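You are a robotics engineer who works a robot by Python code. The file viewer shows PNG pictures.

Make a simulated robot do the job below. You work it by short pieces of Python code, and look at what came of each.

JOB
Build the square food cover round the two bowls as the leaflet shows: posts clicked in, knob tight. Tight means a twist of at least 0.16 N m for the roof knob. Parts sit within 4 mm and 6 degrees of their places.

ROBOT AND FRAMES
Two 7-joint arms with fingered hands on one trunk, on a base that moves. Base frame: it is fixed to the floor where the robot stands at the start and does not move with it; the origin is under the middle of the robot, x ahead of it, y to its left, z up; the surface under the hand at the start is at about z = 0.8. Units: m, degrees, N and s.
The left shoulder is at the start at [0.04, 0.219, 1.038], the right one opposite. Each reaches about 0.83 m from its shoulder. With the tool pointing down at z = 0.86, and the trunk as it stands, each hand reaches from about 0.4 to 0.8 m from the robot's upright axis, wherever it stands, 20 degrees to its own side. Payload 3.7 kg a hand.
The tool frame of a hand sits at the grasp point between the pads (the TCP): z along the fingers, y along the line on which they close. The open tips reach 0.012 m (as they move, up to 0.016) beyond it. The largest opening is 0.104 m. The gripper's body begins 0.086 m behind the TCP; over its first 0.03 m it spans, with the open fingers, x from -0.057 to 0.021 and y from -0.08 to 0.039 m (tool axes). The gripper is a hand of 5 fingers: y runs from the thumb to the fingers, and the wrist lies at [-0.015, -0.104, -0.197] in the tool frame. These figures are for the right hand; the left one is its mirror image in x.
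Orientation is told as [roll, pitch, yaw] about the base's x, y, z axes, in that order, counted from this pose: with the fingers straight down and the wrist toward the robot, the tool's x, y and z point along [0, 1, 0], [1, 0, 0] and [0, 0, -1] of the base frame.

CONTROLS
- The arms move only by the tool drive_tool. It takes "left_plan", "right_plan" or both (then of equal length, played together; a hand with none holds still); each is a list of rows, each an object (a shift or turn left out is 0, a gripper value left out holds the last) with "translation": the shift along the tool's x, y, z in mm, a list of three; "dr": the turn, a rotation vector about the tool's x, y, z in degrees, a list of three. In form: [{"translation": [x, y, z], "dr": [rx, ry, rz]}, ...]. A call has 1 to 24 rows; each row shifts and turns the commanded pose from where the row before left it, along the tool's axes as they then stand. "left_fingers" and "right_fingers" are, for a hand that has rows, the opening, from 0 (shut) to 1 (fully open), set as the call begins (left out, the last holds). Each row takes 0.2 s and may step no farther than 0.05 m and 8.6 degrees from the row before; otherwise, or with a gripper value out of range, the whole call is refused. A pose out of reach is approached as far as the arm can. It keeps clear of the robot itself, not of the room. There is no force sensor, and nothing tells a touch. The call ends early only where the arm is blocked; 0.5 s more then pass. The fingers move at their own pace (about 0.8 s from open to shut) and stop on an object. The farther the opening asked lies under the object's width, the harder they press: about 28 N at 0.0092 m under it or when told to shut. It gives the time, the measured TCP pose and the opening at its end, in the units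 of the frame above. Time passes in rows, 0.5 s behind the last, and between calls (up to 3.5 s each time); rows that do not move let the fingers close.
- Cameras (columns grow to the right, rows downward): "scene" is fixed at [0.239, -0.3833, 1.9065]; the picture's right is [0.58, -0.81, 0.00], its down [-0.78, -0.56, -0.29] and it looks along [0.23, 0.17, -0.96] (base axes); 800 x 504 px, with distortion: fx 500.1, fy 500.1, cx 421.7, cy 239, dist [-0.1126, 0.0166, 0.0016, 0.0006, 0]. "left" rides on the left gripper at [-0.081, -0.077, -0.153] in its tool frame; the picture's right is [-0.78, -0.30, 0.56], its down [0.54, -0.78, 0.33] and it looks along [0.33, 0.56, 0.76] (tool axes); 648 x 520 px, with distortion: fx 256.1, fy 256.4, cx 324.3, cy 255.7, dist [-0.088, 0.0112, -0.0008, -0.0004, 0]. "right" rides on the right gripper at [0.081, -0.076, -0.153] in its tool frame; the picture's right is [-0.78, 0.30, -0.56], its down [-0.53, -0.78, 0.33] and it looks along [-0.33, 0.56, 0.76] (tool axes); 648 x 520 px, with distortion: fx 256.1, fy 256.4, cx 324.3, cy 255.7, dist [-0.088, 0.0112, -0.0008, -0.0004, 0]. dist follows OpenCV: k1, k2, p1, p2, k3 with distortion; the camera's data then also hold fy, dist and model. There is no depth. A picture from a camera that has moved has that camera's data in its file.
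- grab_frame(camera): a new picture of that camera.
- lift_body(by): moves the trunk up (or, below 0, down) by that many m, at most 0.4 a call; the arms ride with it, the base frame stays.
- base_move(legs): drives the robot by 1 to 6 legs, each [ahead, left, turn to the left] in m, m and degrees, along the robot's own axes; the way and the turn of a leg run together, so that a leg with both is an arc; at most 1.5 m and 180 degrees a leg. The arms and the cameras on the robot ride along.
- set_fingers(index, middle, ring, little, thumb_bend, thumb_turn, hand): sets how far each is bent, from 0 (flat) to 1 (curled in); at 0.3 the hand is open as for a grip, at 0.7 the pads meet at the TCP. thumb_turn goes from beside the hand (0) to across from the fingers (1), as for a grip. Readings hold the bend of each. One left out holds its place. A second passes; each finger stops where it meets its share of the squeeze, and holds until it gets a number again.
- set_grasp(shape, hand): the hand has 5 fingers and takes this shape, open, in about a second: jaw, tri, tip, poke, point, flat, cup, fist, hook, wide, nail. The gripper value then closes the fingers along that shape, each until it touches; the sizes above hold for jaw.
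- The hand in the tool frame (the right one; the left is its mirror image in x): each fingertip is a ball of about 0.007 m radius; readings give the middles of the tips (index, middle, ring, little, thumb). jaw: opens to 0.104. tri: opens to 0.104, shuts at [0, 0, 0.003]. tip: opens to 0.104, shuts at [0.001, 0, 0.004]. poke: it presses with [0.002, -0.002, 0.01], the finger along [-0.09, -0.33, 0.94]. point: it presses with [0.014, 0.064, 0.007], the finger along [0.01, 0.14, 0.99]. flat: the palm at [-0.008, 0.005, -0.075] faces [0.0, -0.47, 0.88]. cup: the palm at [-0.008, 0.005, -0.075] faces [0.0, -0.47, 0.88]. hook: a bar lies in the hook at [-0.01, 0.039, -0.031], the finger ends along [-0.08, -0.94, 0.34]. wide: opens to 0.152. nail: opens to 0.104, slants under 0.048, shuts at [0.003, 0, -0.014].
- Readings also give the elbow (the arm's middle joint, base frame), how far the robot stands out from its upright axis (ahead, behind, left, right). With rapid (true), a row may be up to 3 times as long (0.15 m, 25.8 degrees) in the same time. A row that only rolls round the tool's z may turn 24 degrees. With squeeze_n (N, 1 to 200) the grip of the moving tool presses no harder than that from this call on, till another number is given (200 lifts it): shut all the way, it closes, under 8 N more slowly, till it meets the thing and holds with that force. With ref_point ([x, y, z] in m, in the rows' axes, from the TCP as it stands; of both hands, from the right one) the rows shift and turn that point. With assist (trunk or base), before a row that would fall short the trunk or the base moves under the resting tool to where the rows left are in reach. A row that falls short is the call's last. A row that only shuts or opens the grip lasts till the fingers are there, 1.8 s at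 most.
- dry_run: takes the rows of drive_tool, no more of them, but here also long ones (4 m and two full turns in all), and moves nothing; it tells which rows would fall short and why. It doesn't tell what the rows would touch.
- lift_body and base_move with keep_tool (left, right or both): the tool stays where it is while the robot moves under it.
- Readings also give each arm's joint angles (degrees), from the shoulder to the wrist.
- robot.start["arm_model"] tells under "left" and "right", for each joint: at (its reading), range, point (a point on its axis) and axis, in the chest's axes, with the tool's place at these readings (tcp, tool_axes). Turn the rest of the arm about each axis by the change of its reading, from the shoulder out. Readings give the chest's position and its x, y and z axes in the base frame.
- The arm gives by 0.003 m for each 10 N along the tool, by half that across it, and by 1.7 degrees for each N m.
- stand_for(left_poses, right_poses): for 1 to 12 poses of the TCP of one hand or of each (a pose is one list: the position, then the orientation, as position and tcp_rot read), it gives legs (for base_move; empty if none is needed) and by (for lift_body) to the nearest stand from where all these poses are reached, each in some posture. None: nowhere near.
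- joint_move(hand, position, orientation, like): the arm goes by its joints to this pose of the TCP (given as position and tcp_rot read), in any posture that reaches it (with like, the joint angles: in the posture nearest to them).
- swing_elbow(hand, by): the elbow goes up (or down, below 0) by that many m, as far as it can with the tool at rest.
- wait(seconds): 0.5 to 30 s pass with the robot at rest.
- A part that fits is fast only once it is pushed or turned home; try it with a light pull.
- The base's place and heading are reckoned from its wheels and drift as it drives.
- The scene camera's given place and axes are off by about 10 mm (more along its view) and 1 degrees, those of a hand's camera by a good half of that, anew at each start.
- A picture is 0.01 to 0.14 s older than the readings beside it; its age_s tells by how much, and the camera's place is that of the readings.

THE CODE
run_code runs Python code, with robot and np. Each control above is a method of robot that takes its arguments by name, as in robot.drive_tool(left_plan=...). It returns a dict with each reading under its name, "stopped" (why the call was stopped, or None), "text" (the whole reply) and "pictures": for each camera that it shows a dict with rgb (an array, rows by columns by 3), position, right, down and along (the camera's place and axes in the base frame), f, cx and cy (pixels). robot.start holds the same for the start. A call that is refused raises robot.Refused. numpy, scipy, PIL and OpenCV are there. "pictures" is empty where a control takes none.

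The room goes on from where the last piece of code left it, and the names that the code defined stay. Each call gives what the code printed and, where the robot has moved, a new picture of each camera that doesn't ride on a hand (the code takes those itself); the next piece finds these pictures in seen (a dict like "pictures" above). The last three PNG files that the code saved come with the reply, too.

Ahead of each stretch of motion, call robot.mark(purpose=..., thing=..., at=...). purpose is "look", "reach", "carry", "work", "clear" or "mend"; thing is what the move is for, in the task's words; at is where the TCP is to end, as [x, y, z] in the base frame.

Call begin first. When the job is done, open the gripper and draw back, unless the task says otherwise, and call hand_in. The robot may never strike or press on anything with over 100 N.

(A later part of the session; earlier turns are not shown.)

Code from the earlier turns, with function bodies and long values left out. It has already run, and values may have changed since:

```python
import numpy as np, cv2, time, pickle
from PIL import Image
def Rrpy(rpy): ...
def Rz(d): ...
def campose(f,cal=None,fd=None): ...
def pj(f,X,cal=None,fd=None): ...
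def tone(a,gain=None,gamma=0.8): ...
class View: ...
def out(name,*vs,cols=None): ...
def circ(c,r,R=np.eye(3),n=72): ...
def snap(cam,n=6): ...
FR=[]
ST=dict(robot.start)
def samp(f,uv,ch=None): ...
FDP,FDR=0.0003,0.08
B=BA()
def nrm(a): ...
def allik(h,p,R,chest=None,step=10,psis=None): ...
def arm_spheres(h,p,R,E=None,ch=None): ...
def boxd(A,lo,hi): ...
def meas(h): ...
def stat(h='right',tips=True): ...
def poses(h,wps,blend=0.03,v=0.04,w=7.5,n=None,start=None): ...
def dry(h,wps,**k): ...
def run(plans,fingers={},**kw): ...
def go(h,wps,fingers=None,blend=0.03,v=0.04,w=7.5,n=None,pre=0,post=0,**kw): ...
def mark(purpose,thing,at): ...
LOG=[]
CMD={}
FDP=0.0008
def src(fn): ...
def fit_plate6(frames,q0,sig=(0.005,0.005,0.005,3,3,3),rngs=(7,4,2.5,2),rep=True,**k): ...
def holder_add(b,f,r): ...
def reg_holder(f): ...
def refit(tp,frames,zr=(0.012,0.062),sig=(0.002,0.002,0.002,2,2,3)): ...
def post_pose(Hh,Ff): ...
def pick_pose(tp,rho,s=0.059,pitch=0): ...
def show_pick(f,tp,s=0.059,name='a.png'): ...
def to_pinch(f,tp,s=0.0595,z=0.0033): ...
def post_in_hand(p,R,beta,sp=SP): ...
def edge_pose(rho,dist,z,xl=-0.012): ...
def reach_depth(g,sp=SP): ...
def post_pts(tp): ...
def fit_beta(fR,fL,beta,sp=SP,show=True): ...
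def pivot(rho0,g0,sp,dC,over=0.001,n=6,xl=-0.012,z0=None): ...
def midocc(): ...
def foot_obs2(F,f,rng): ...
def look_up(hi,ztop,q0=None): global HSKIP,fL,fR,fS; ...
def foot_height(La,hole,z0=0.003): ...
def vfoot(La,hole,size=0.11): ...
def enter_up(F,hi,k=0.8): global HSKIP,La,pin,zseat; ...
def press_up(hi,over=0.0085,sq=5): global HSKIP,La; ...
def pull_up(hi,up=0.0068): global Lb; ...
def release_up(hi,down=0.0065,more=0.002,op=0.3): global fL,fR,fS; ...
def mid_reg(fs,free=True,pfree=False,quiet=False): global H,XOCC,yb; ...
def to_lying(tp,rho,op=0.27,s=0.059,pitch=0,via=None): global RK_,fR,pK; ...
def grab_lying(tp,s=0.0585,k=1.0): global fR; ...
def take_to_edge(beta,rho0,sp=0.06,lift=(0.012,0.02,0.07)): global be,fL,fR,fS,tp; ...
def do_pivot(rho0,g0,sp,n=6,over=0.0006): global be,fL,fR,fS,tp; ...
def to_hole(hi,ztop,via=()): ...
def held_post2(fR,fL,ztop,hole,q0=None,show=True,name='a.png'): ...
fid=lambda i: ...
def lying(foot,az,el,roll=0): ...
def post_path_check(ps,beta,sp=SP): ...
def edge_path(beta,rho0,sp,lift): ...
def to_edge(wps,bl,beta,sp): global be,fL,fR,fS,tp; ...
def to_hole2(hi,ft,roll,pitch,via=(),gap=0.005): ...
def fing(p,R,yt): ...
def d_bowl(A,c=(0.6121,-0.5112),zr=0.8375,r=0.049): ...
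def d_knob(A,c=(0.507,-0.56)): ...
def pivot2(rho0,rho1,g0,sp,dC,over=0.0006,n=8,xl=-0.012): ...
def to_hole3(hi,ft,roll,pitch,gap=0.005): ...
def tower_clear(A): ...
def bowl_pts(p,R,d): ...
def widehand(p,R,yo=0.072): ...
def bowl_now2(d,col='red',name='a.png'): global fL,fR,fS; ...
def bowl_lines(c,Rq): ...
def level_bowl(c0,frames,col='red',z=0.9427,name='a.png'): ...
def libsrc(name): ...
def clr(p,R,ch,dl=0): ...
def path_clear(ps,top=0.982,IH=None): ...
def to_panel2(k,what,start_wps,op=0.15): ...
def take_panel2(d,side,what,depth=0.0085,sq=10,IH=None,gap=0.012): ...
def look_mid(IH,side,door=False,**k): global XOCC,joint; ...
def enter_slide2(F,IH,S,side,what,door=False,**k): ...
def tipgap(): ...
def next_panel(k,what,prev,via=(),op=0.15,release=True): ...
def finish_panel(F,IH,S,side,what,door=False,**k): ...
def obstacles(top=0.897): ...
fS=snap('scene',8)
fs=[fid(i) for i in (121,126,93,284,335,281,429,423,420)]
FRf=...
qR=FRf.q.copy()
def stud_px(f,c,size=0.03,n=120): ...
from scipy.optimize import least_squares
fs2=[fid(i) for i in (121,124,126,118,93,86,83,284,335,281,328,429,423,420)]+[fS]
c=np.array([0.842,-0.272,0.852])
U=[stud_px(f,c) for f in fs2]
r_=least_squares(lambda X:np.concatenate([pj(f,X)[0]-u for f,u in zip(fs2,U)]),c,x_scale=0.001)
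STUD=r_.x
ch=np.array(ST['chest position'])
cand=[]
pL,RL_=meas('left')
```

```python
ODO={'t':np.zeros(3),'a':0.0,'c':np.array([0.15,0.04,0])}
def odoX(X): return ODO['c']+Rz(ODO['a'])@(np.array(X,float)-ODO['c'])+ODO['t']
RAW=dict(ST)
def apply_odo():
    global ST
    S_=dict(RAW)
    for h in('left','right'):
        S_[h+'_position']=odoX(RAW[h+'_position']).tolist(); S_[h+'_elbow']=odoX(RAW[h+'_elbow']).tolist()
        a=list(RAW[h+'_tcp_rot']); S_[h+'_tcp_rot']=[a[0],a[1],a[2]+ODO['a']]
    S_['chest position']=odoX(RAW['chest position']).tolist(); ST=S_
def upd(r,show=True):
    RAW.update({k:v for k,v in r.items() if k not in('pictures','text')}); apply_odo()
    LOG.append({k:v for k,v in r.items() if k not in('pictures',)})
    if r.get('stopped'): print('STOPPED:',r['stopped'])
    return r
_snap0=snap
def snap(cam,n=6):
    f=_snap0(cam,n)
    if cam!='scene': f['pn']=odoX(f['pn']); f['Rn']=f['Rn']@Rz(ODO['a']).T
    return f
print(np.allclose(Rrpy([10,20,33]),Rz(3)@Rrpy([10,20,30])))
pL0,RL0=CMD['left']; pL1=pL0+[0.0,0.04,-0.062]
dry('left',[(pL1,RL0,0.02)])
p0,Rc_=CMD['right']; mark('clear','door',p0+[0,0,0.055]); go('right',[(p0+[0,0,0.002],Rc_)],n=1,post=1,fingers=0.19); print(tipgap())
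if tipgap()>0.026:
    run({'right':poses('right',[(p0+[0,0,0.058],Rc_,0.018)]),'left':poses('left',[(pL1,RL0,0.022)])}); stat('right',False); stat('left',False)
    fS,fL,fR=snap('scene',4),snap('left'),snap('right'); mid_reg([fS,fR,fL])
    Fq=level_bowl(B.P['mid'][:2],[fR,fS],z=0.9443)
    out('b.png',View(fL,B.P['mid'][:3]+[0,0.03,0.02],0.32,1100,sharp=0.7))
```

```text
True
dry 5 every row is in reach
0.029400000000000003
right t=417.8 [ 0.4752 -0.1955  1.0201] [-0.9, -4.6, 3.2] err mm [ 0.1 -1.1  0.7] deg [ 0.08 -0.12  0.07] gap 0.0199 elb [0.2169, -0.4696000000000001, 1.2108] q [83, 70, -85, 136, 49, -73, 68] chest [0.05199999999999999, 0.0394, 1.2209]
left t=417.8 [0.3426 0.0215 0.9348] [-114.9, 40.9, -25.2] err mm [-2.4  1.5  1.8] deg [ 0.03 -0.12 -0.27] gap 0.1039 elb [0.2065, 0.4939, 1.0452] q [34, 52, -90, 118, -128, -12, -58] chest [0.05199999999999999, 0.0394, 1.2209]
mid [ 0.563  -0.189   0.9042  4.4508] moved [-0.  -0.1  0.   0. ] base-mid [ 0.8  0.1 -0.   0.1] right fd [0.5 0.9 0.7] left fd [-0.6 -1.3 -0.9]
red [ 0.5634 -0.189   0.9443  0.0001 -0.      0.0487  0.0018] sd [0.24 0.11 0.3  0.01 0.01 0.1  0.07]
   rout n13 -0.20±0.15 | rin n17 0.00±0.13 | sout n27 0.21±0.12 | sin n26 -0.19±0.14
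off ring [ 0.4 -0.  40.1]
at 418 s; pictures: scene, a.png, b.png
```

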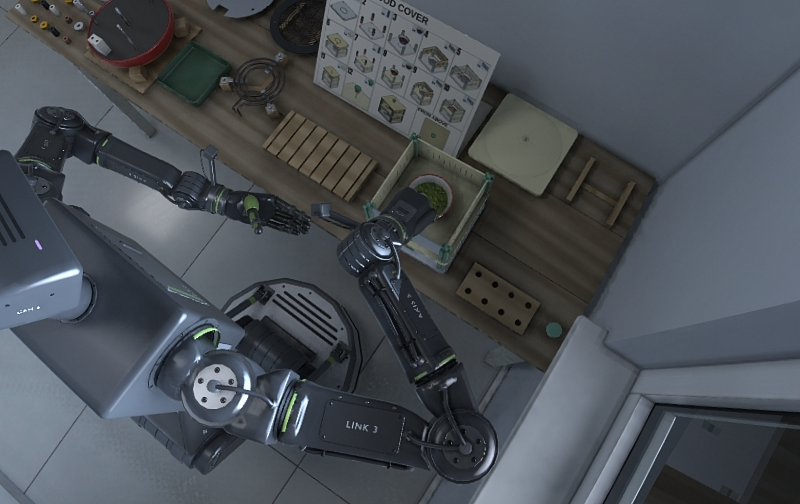

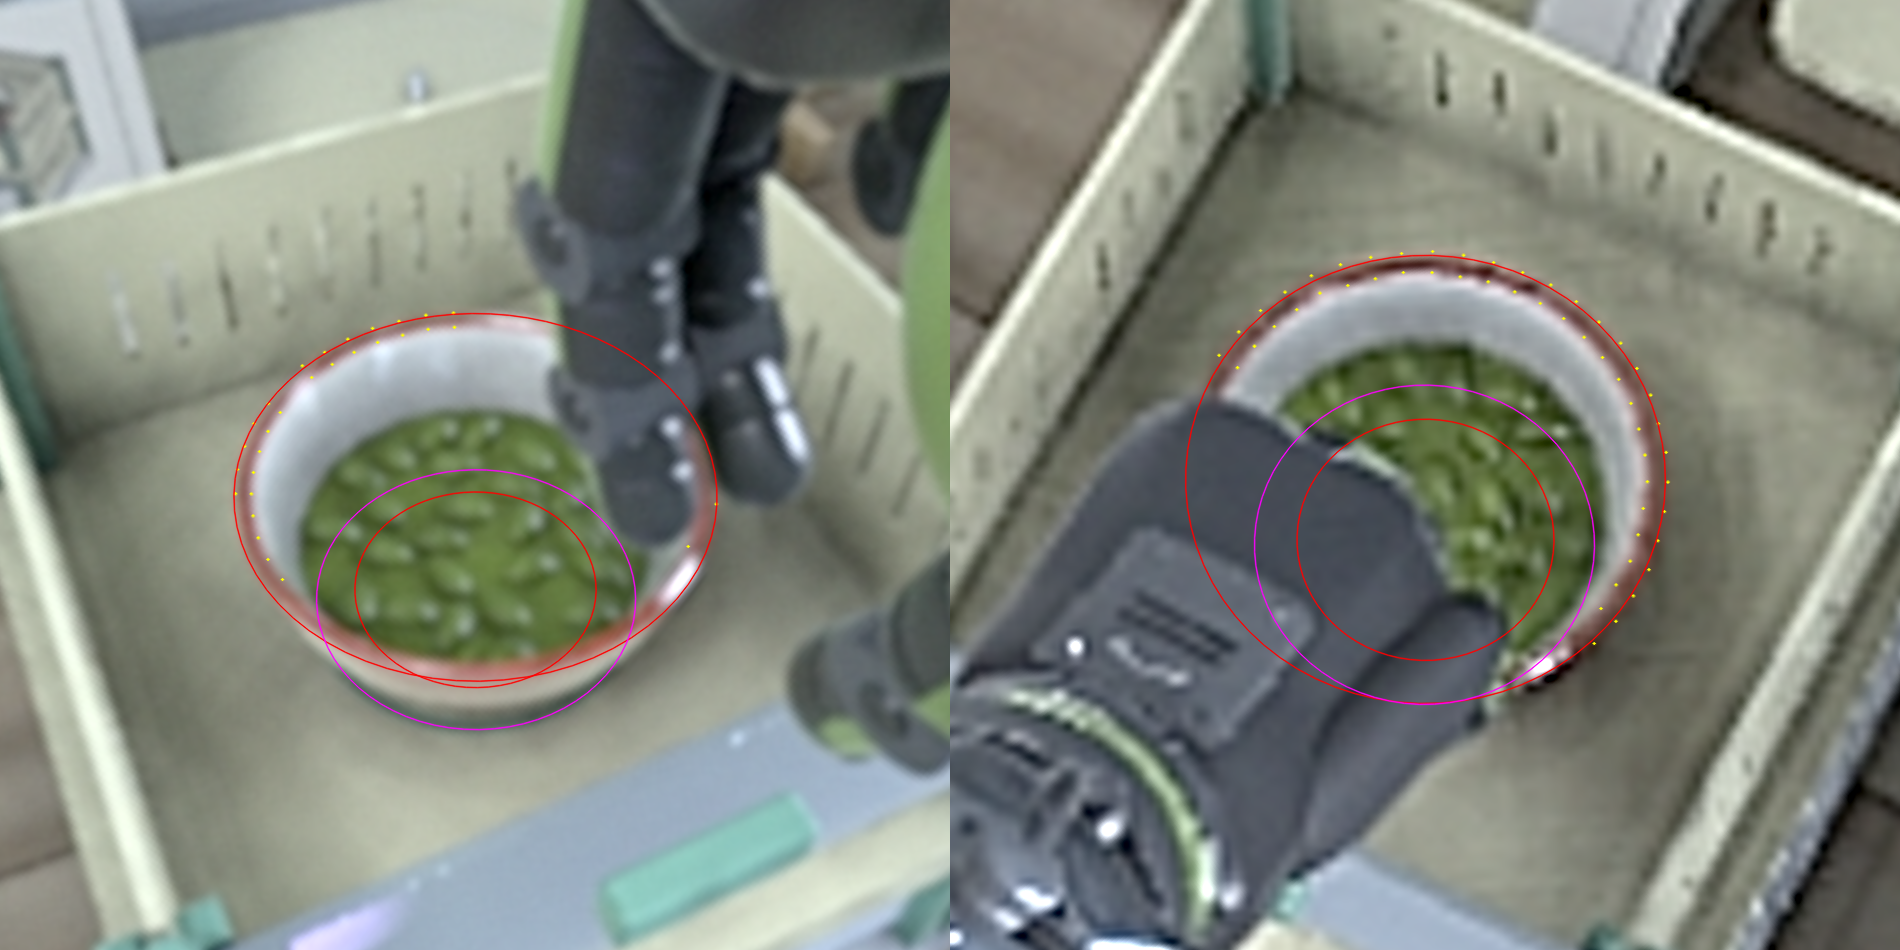

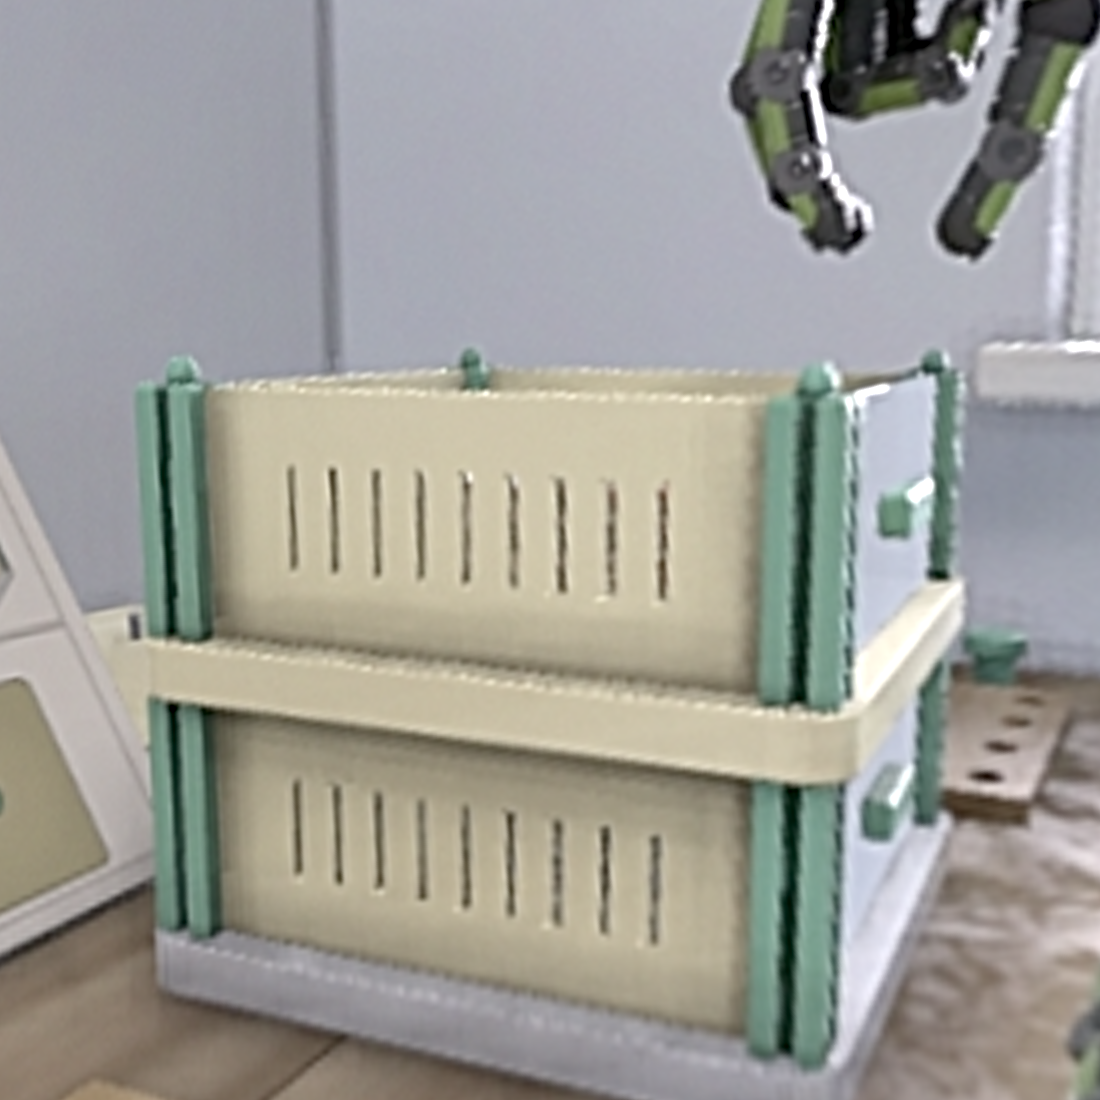

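```python
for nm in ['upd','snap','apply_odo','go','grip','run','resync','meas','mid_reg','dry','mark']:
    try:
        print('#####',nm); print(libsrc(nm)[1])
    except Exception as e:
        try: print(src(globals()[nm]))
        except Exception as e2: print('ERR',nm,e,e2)
```

```text
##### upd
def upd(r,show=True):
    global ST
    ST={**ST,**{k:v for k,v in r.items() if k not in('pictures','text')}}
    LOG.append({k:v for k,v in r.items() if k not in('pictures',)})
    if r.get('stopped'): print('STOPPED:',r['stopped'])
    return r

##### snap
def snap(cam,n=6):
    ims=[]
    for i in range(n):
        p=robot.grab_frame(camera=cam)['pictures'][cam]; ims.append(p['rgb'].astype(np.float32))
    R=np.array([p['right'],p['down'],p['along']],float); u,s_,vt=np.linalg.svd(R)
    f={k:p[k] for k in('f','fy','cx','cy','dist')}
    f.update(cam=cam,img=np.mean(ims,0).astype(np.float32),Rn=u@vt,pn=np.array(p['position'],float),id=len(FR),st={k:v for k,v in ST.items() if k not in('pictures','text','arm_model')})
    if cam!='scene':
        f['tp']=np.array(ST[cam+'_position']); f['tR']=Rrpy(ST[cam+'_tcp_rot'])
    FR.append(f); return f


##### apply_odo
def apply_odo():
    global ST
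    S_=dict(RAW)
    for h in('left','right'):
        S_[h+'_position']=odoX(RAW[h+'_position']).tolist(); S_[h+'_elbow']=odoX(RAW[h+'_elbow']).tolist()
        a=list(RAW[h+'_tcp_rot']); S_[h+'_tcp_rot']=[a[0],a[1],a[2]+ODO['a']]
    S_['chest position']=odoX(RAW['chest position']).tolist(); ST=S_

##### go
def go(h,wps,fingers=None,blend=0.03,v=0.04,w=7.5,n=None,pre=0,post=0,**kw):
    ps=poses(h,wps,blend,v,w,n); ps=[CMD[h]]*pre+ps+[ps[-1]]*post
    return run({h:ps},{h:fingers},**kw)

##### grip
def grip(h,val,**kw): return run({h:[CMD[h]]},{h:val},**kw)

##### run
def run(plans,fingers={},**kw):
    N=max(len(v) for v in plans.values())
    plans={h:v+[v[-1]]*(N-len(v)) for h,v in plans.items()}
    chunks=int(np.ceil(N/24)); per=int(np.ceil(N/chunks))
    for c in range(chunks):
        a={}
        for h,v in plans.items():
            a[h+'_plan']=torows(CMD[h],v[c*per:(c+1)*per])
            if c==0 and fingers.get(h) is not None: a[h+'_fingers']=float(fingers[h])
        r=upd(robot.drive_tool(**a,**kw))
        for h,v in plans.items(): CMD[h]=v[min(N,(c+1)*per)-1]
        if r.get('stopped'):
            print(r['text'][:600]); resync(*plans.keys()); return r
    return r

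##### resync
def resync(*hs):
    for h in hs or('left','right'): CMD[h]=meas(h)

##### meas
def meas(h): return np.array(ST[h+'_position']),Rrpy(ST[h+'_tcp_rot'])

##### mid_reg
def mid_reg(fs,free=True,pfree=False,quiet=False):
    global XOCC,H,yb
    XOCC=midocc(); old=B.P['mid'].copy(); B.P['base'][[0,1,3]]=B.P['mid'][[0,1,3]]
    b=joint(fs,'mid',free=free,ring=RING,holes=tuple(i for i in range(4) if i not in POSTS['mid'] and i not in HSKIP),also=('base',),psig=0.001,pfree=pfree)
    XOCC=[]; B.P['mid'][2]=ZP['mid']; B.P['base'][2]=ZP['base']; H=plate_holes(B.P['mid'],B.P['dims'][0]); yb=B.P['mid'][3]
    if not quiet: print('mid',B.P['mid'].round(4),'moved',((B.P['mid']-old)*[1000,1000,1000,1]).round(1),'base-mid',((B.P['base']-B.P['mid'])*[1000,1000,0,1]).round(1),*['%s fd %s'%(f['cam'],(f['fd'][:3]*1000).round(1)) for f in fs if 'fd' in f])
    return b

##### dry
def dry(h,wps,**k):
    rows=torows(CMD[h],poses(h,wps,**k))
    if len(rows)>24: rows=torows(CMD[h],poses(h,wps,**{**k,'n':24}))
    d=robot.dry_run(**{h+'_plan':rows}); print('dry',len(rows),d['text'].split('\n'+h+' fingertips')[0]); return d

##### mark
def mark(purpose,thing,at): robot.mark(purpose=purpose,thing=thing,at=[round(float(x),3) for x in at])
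at 418 s; pictures: none, as the robot has not moved
```

```python
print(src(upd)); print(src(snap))
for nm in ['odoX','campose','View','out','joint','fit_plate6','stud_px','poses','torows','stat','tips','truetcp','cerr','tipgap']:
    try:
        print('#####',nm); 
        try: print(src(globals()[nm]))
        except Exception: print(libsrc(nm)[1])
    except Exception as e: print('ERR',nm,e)
print(ODO)
```

```text
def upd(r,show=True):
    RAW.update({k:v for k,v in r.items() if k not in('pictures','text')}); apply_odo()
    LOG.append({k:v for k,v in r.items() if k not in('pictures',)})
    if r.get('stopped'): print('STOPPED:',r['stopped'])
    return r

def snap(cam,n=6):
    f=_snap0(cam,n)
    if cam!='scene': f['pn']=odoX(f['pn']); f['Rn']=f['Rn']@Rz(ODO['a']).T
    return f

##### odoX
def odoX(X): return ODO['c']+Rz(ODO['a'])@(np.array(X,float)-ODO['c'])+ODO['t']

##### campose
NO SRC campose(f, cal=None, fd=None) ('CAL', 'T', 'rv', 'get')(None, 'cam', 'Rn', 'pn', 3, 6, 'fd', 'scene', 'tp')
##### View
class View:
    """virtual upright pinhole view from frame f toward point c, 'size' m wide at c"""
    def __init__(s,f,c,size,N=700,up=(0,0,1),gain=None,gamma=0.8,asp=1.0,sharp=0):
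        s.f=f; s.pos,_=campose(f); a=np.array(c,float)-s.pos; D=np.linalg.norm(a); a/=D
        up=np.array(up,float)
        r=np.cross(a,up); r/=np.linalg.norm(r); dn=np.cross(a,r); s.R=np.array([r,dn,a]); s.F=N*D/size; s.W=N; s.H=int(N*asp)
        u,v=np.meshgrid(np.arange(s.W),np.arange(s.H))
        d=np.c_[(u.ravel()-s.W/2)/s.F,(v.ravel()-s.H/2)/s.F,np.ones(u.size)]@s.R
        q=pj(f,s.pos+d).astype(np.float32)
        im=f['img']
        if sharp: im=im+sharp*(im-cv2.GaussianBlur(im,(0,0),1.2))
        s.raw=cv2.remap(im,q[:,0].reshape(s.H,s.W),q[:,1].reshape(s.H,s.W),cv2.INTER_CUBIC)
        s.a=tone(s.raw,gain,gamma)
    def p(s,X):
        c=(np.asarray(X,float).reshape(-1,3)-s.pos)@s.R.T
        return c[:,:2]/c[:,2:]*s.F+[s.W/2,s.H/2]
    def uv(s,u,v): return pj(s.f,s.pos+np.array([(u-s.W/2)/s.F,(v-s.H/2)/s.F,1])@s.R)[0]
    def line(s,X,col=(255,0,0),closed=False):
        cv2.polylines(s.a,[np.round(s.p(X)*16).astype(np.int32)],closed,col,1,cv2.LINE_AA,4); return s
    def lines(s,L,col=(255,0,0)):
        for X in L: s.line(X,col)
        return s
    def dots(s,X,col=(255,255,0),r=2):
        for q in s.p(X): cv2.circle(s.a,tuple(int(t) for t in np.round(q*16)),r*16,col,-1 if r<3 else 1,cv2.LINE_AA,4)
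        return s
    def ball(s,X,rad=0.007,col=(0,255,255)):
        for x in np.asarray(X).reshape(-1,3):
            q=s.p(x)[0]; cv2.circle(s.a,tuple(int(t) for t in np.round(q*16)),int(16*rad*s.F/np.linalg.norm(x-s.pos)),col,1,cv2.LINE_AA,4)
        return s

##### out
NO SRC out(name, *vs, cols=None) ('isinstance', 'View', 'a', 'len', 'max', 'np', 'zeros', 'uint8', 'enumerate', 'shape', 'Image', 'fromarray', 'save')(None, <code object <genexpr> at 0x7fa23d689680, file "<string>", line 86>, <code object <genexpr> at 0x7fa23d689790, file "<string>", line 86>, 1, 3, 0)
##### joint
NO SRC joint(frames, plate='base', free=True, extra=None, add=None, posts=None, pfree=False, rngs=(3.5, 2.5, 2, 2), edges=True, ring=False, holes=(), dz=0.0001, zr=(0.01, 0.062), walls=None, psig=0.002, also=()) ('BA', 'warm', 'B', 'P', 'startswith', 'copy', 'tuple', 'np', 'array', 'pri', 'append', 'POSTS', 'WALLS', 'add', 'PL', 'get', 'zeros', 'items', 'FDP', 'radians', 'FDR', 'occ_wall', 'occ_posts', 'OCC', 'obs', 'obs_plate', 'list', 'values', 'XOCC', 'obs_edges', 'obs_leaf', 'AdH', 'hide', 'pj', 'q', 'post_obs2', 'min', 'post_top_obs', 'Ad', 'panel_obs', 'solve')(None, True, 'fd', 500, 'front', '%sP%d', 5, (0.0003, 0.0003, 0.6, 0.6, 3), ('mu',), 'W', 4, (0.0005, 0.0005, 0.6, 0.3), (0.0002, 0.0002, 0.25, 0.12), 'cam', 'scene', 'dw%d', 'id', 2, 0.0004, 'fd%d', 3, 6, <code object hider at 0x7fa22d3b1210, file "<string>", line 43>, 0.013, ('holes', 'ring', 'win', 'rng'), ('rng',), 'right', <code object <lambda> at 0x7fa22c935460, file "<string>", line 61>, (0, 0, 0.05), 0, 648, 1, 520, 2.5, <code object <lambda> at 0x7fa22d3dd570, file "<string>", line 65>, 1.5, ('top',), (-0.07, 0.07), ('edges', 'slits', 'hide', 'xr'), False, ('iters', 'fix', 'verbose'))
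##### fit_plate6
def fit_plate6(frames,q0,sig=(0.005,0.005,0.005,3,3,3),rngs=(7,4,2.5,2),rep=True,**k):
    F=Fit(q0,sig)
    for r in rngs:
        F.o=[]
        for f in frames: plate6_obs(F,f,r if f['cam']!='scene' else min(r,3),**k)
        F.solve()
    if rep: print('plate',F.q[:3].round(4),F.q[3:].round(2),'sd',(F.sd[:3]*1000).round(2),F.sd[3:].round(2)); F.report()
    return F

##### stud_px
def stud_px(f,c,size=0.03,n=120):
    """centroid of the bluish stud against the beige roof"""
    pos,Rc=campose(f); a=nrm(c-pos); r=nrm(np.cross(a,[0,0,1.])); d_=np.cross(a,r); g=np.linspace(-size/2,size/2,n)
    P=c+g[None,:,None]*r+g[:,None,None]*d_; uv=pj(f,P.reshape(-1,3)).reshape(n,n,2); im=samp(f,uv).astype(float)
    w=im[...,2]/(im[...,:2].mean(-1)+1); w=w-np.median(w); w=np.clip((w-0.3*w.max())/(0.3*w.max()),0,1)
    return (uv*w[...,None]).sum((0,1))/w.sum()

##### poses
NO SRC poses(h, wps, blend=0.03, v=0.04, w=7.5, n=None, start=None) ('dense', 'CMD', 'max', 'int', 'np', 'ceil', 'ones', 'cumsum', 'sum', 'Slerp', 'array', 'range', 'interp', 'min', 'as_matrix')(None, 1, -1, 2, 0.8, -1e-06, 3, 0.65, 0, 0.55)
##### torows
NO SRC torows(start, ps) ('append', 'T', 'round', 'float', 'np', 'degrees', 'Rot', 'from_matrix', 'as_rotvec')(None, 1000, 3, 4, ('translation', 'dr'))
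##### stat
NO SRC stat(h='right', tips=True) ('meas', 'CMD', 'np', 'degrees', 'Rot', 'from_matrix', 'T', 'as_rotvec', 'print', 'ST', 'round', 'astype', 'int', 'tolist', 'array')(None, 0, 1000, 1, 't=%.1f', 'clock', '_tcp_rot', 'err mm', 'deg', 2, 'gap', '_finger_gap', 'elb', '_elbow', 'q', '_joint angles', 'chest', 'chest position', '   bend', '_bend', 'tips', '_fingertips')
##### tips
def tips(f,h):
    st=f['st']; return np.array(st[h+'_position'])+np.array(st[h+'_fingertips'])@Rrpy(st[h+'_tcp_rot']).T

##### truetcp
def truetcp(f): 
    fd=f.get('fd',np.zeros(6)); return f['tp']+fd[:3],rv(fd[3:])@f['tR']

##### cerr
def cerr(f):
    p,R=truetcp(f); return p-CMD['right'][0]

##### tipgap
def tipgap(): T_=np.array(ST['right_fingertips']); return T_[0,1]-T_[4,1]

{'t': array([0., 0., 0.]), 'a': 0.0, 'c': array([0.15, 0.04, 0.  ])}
at 418 s; pictures: none, as the robot has not moved
```

```python
fS=snap('scene'); fL=snap('left'); fR=snap('right')
def sv(name,f,sc=1.6,g=None):
    im=tone(f['img'],g,0.8); Image.fromarray(cv2.resize(im,None,fx=sc,fy=sc,interpolation=cv2.INTER_CUBIC)).save(name)
sv('a.png',fS,2); sv('b.png',fL,2); sv('c.png',fR,2)
stat('right'); stat('left')
print({k:v for k,v in ST.items() if 'stand' in k or 'base' in k or 'travel' in k})
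```

```text
right t=417.8 [ 0.4752 -0.1955  1.0201] [-0.9, -4.6, 3.2] err mm [ 0.1 -1.1  0.7] deg [ 0.08 -0.12  0.07] gap 0.0199 elb [0.2169, -0.4696000000000001, 1.2108] q [83, 70, -85, 136, 49, -73, 68] chest [0.05199999999999999, 0.0394, 1.2209]
   bend [0.62, 0.63, 0.95, 0.96, 0.62, 1.0] tips [[9.3, 17.3, 4.0], [-7.9, 17.5, 3.7], [-24.6, -6.0, -55.5], [-36.6, -8.3, -62.3], [-0.4, -18.4, 3.2]]
left t=417.8 [0.3426 0.0215 0.9348] [-114.9, 40.9, -25.2] err mm [-2.4  1.5  1.8] deg [ 0.03 -0.12 -0.27] gap 0.1039 elb [0.2065, 0.4939, 1.0452] q [34, 52, -90, 118, -128, -12, -58] chest [0.05199999999999999, 0.0394, 1.2209]
   bend [0.3, 0.3, 0.3, 0.3, 0.3, 0.97] tips [[-6.3, 57.8, 2.1], [11.1, 58.9, 5.0], [27.8, 59.7, 0.7], [43.4, 58.1, -18.6], [0.4, -58.3, 1.7]]
{'trunk travel left (down, up)': [-0.46, 0.012], 'stands out': [0.479, 0.299, 0.519, 0.575]}
at 418 s; pictures: a.png, b.png, c.png
```

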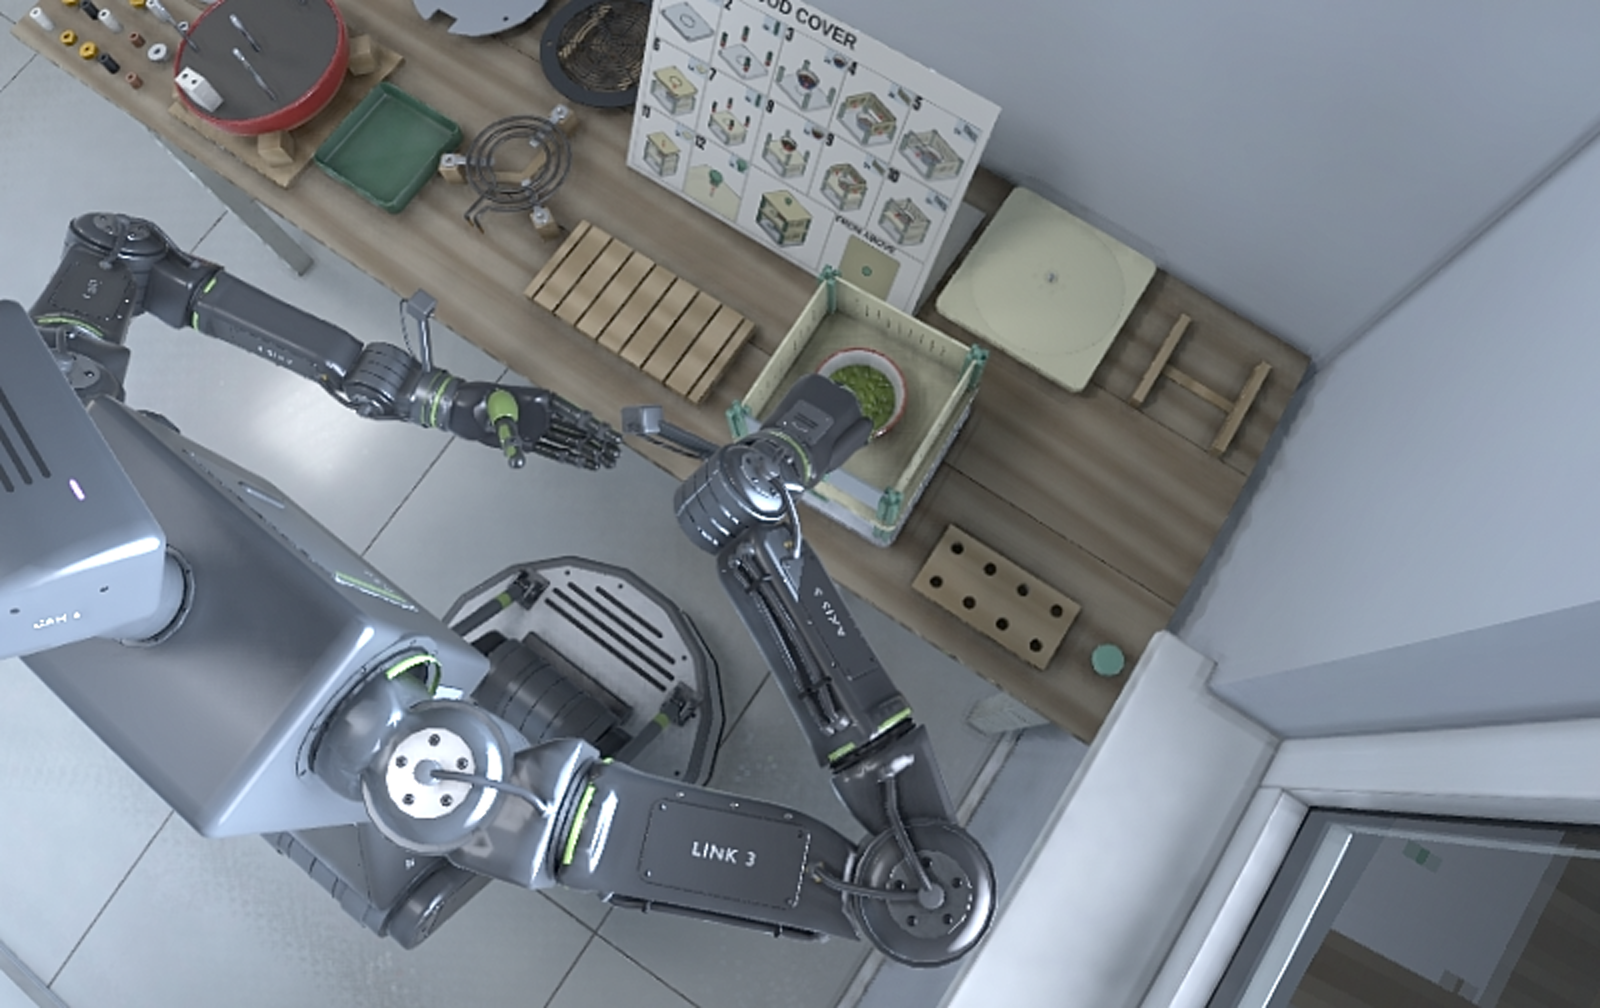

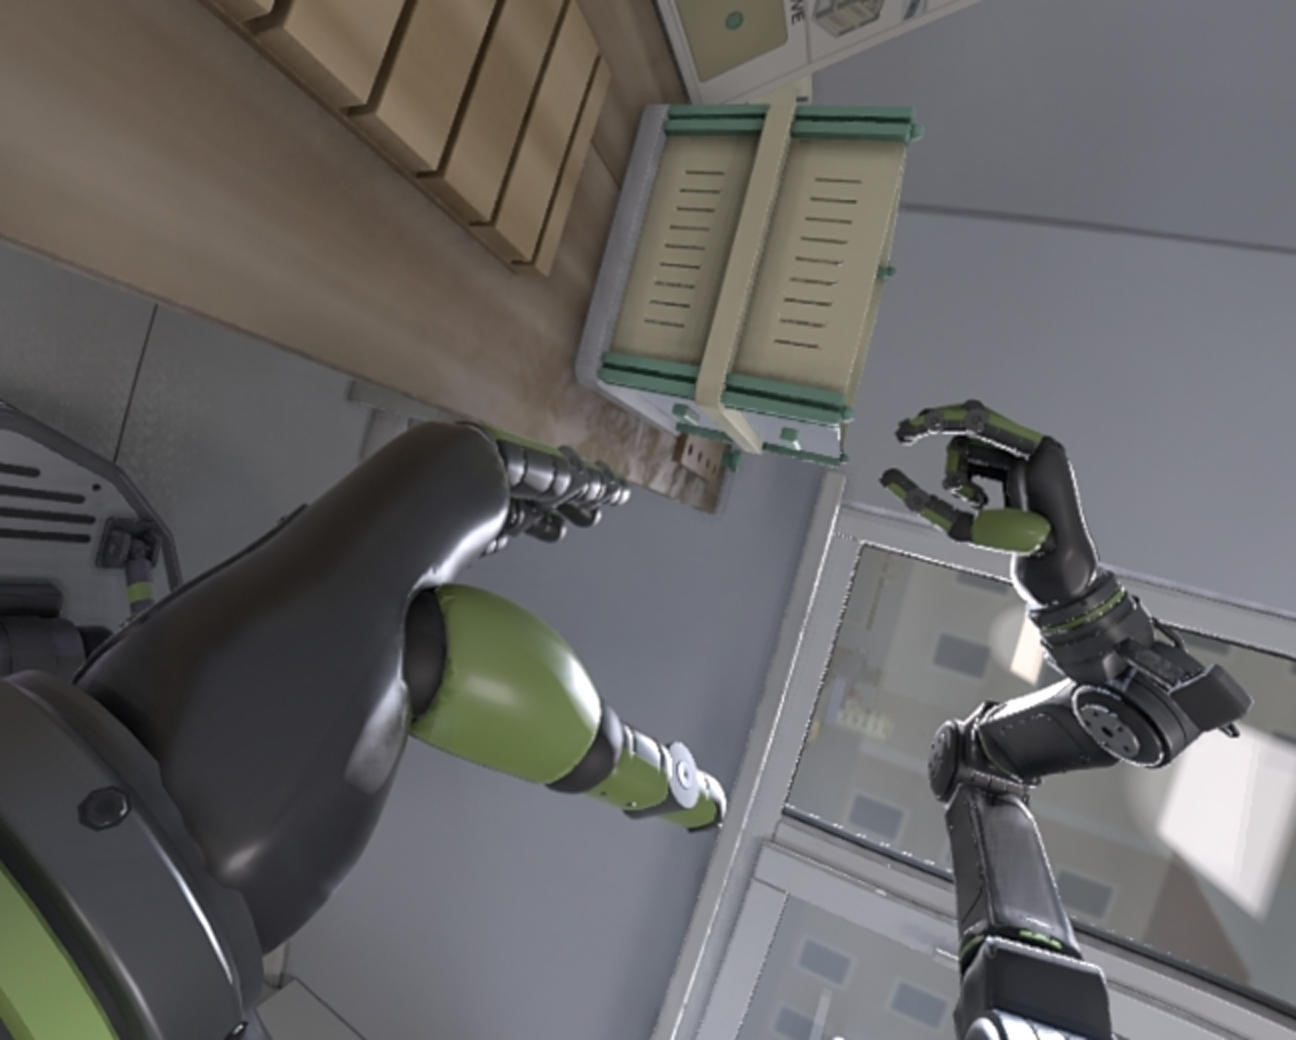

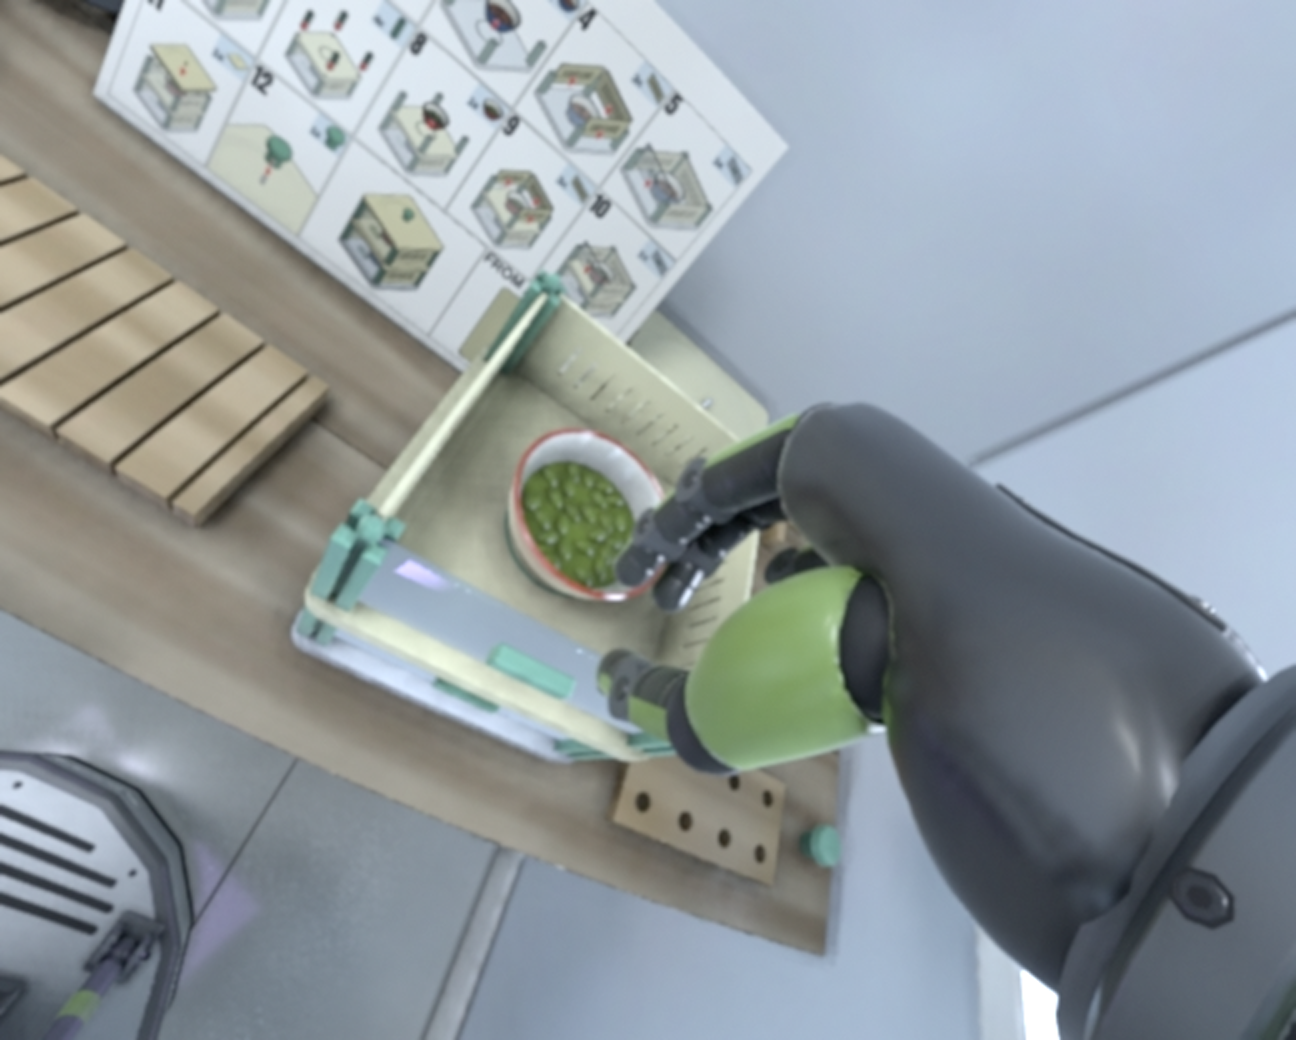

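```python
b=mid_reg([fS,fR,fL]); 
mid0=B.P['mid'].copy(); fS0,fR0,fL0=fS,fR,fL
pre={h:meas(h) for h in('left','right')}; chest0=np.array(ST['chest position'])
print([k for k in RAW.keys()])
mark('reach','roof',CMD['right'][0]+[0.10,0,0])
r=upd(robot.base_move(legs=[[0.10,0,0]]))
print(r['text'][:700])
stat('right'); stat('left')
```

```text
mid [ 0.563  -0.189   0.9042  4.455 ] moved [ 0. -0.  0.  0.] base-mid [ 0.8  0.1 -0.   0.1] right fd [0.4 0.9 0.7] left fd [-0.5 -1.2 -0.9]
['stopped', 'text', 'clock', 'left_position', 'left_tcp_rot', 'left_finger_gap', 'left_shape', 'left_bend', 'left_fingertips', 'left_joint angles', 'left_elbow', 'right_position', 'right_tcp_rot', 'right_finger_gap', 'right_shape', 'right_bend', 'right_fingertips', 'right_joint angles', 'right_elbow', 'trunk travel left (down, up)', 'robot x, y, heading', 'stands out', 'chest position', 'chest axes', 'pictures', 'arm_model', "left joints allow a turn about the tool's z of", "right joints allow a turn about the tool's z of"]
clock: 419.6
left_position: [0.4419, 0.0218, 0.9334]
left_tcp_rot: [-114.9, 40.9, -25.1]
left_finger_gap: 0.1039
left_shape: jaw
left_bend: [0.3, 0.3, 0.3, 0.3, 0.3, 0.97]
left_fingertips: [[-0.0063, 0.0578, 0.0021], [0.0111, 0.0589, 0.005], [0.0278, 0.0597, 0.0007], [0.0434, 0.0581, -0.0186], [0.0004, -0.0583, 0.0017]]
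left_joint angles: [33.3, 52.1, -89.4, 117.6, -128.3, -12.4, -58.5]
left_elbow: [0.306, 0.4955, 1.0478]
right_position: [0.5749, -0.1941, 1.0214]
right_tcp_rot: [-0.9, -4.6, 3.3]
right_finger_gap: 0.0199
right_shape: tri
right_bend: [0.62, 0.63, 0.95, 0.96, 0.62, 1.0]
right_fingertips: [[0.0093, 0.0173, 0.004], [-0.0079, 0.0175, 0.0037], [-0.0246, -0.006, -0.0555], [-0.0366, 
right t=419.6 [ 0.5749 -0.1941  1.0214] [-0.9, -4.6, 3.3] err mm [99.8  0.3  2. ] deg [ 0.08 -0.12  0.17] gap 0.0199 elb [0.3163, -0.4744, 1.2075] q [83, 70, -85, 136, 49, -73, 68] chest [0.151, 0.0379, 1.2216]
   bend [0.62, 0.63, 0.95, 0.96, 0.62, 1.0] tips [[9.3, 17.3, 4.0], [-7.9, 17.5, 3.7], [-24.6, -6.0, -55.5], [-36.6, -8.3, -62.3], [-0.4, -18.4, 3.2]]
left t=419.6 [0.4419 0.0218 0.9334] [-114.9, 40.9, -25.1] err mm [96.9  1.8  0.4] deg [ 0.03 -0.12 -0.17] gap 0.1039 elb [0.306, 0.4955, 1.0478] q [33, 52, -89, 118, -128, -12, -58] chest [0.151, 0.0379, 1.2216]
   bend [0.3, 0.3, 0.3, 0.3, 0.3, 0.97] tips [[-6.3, 57.8, 2.1], [11.1, 58.9, 5.0], [27.8, 59.7, 0.7], [43.4, 58.1, -18.6], [0.4, -58.3, 1.7]]
at 420 s; pictures: scene
```

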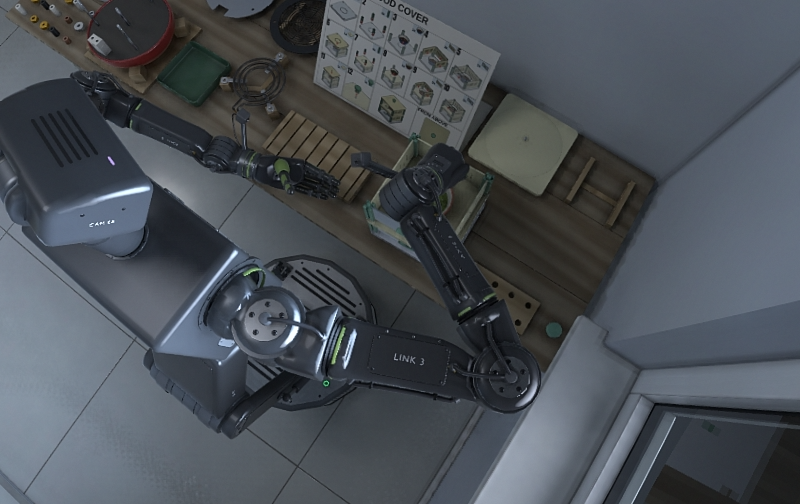

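```python
print(ST['robot x, y, heading'], ST['stands out'])
for h in('left','right'): CMD[h]=(CMD[h][0]+np.array([0.0998,-0.0003,0]),CMD[h][1])
fS=snap('scene'); fL=snap('left'); fR=snap('right')
_FDP,_FDR=FDP,FDR
FDP,FDR=0.005,0.4
b=mid_reg([fS,fR,fL],free=False)
b=mid_reg([fS,fR,fL],free=False)
FDP,FDR=_FDP,_FDR
for f in (fR,fL,fR0,fL0): print(f['cam'],(f['fd'][:3]*1000).round(2),np.degrees(f['fd'][3:]).round(3))
sv('b.png',fL,2); sv('c.png',fR,2)
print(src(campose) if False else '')
```

```text
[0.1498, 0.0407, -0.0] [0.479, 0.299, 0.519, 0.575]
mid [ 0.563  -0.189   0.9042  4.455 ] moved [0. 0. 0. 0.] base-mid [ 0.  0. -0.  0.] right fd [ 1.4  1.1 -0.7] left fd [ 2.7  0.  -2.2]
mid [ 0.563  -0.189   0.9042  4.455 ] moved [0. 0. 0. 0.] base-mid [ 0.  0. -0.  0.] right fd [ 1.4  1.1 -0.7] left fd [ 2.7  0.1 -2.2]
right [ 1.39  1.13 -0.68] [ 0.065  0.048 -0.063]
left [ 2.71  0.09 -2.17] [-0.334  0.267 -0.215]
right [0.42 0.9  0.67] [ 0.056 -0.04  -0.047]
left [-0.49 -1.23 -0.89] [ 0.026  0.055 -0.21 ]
at 420 s; pictures: b.png, c.png
```

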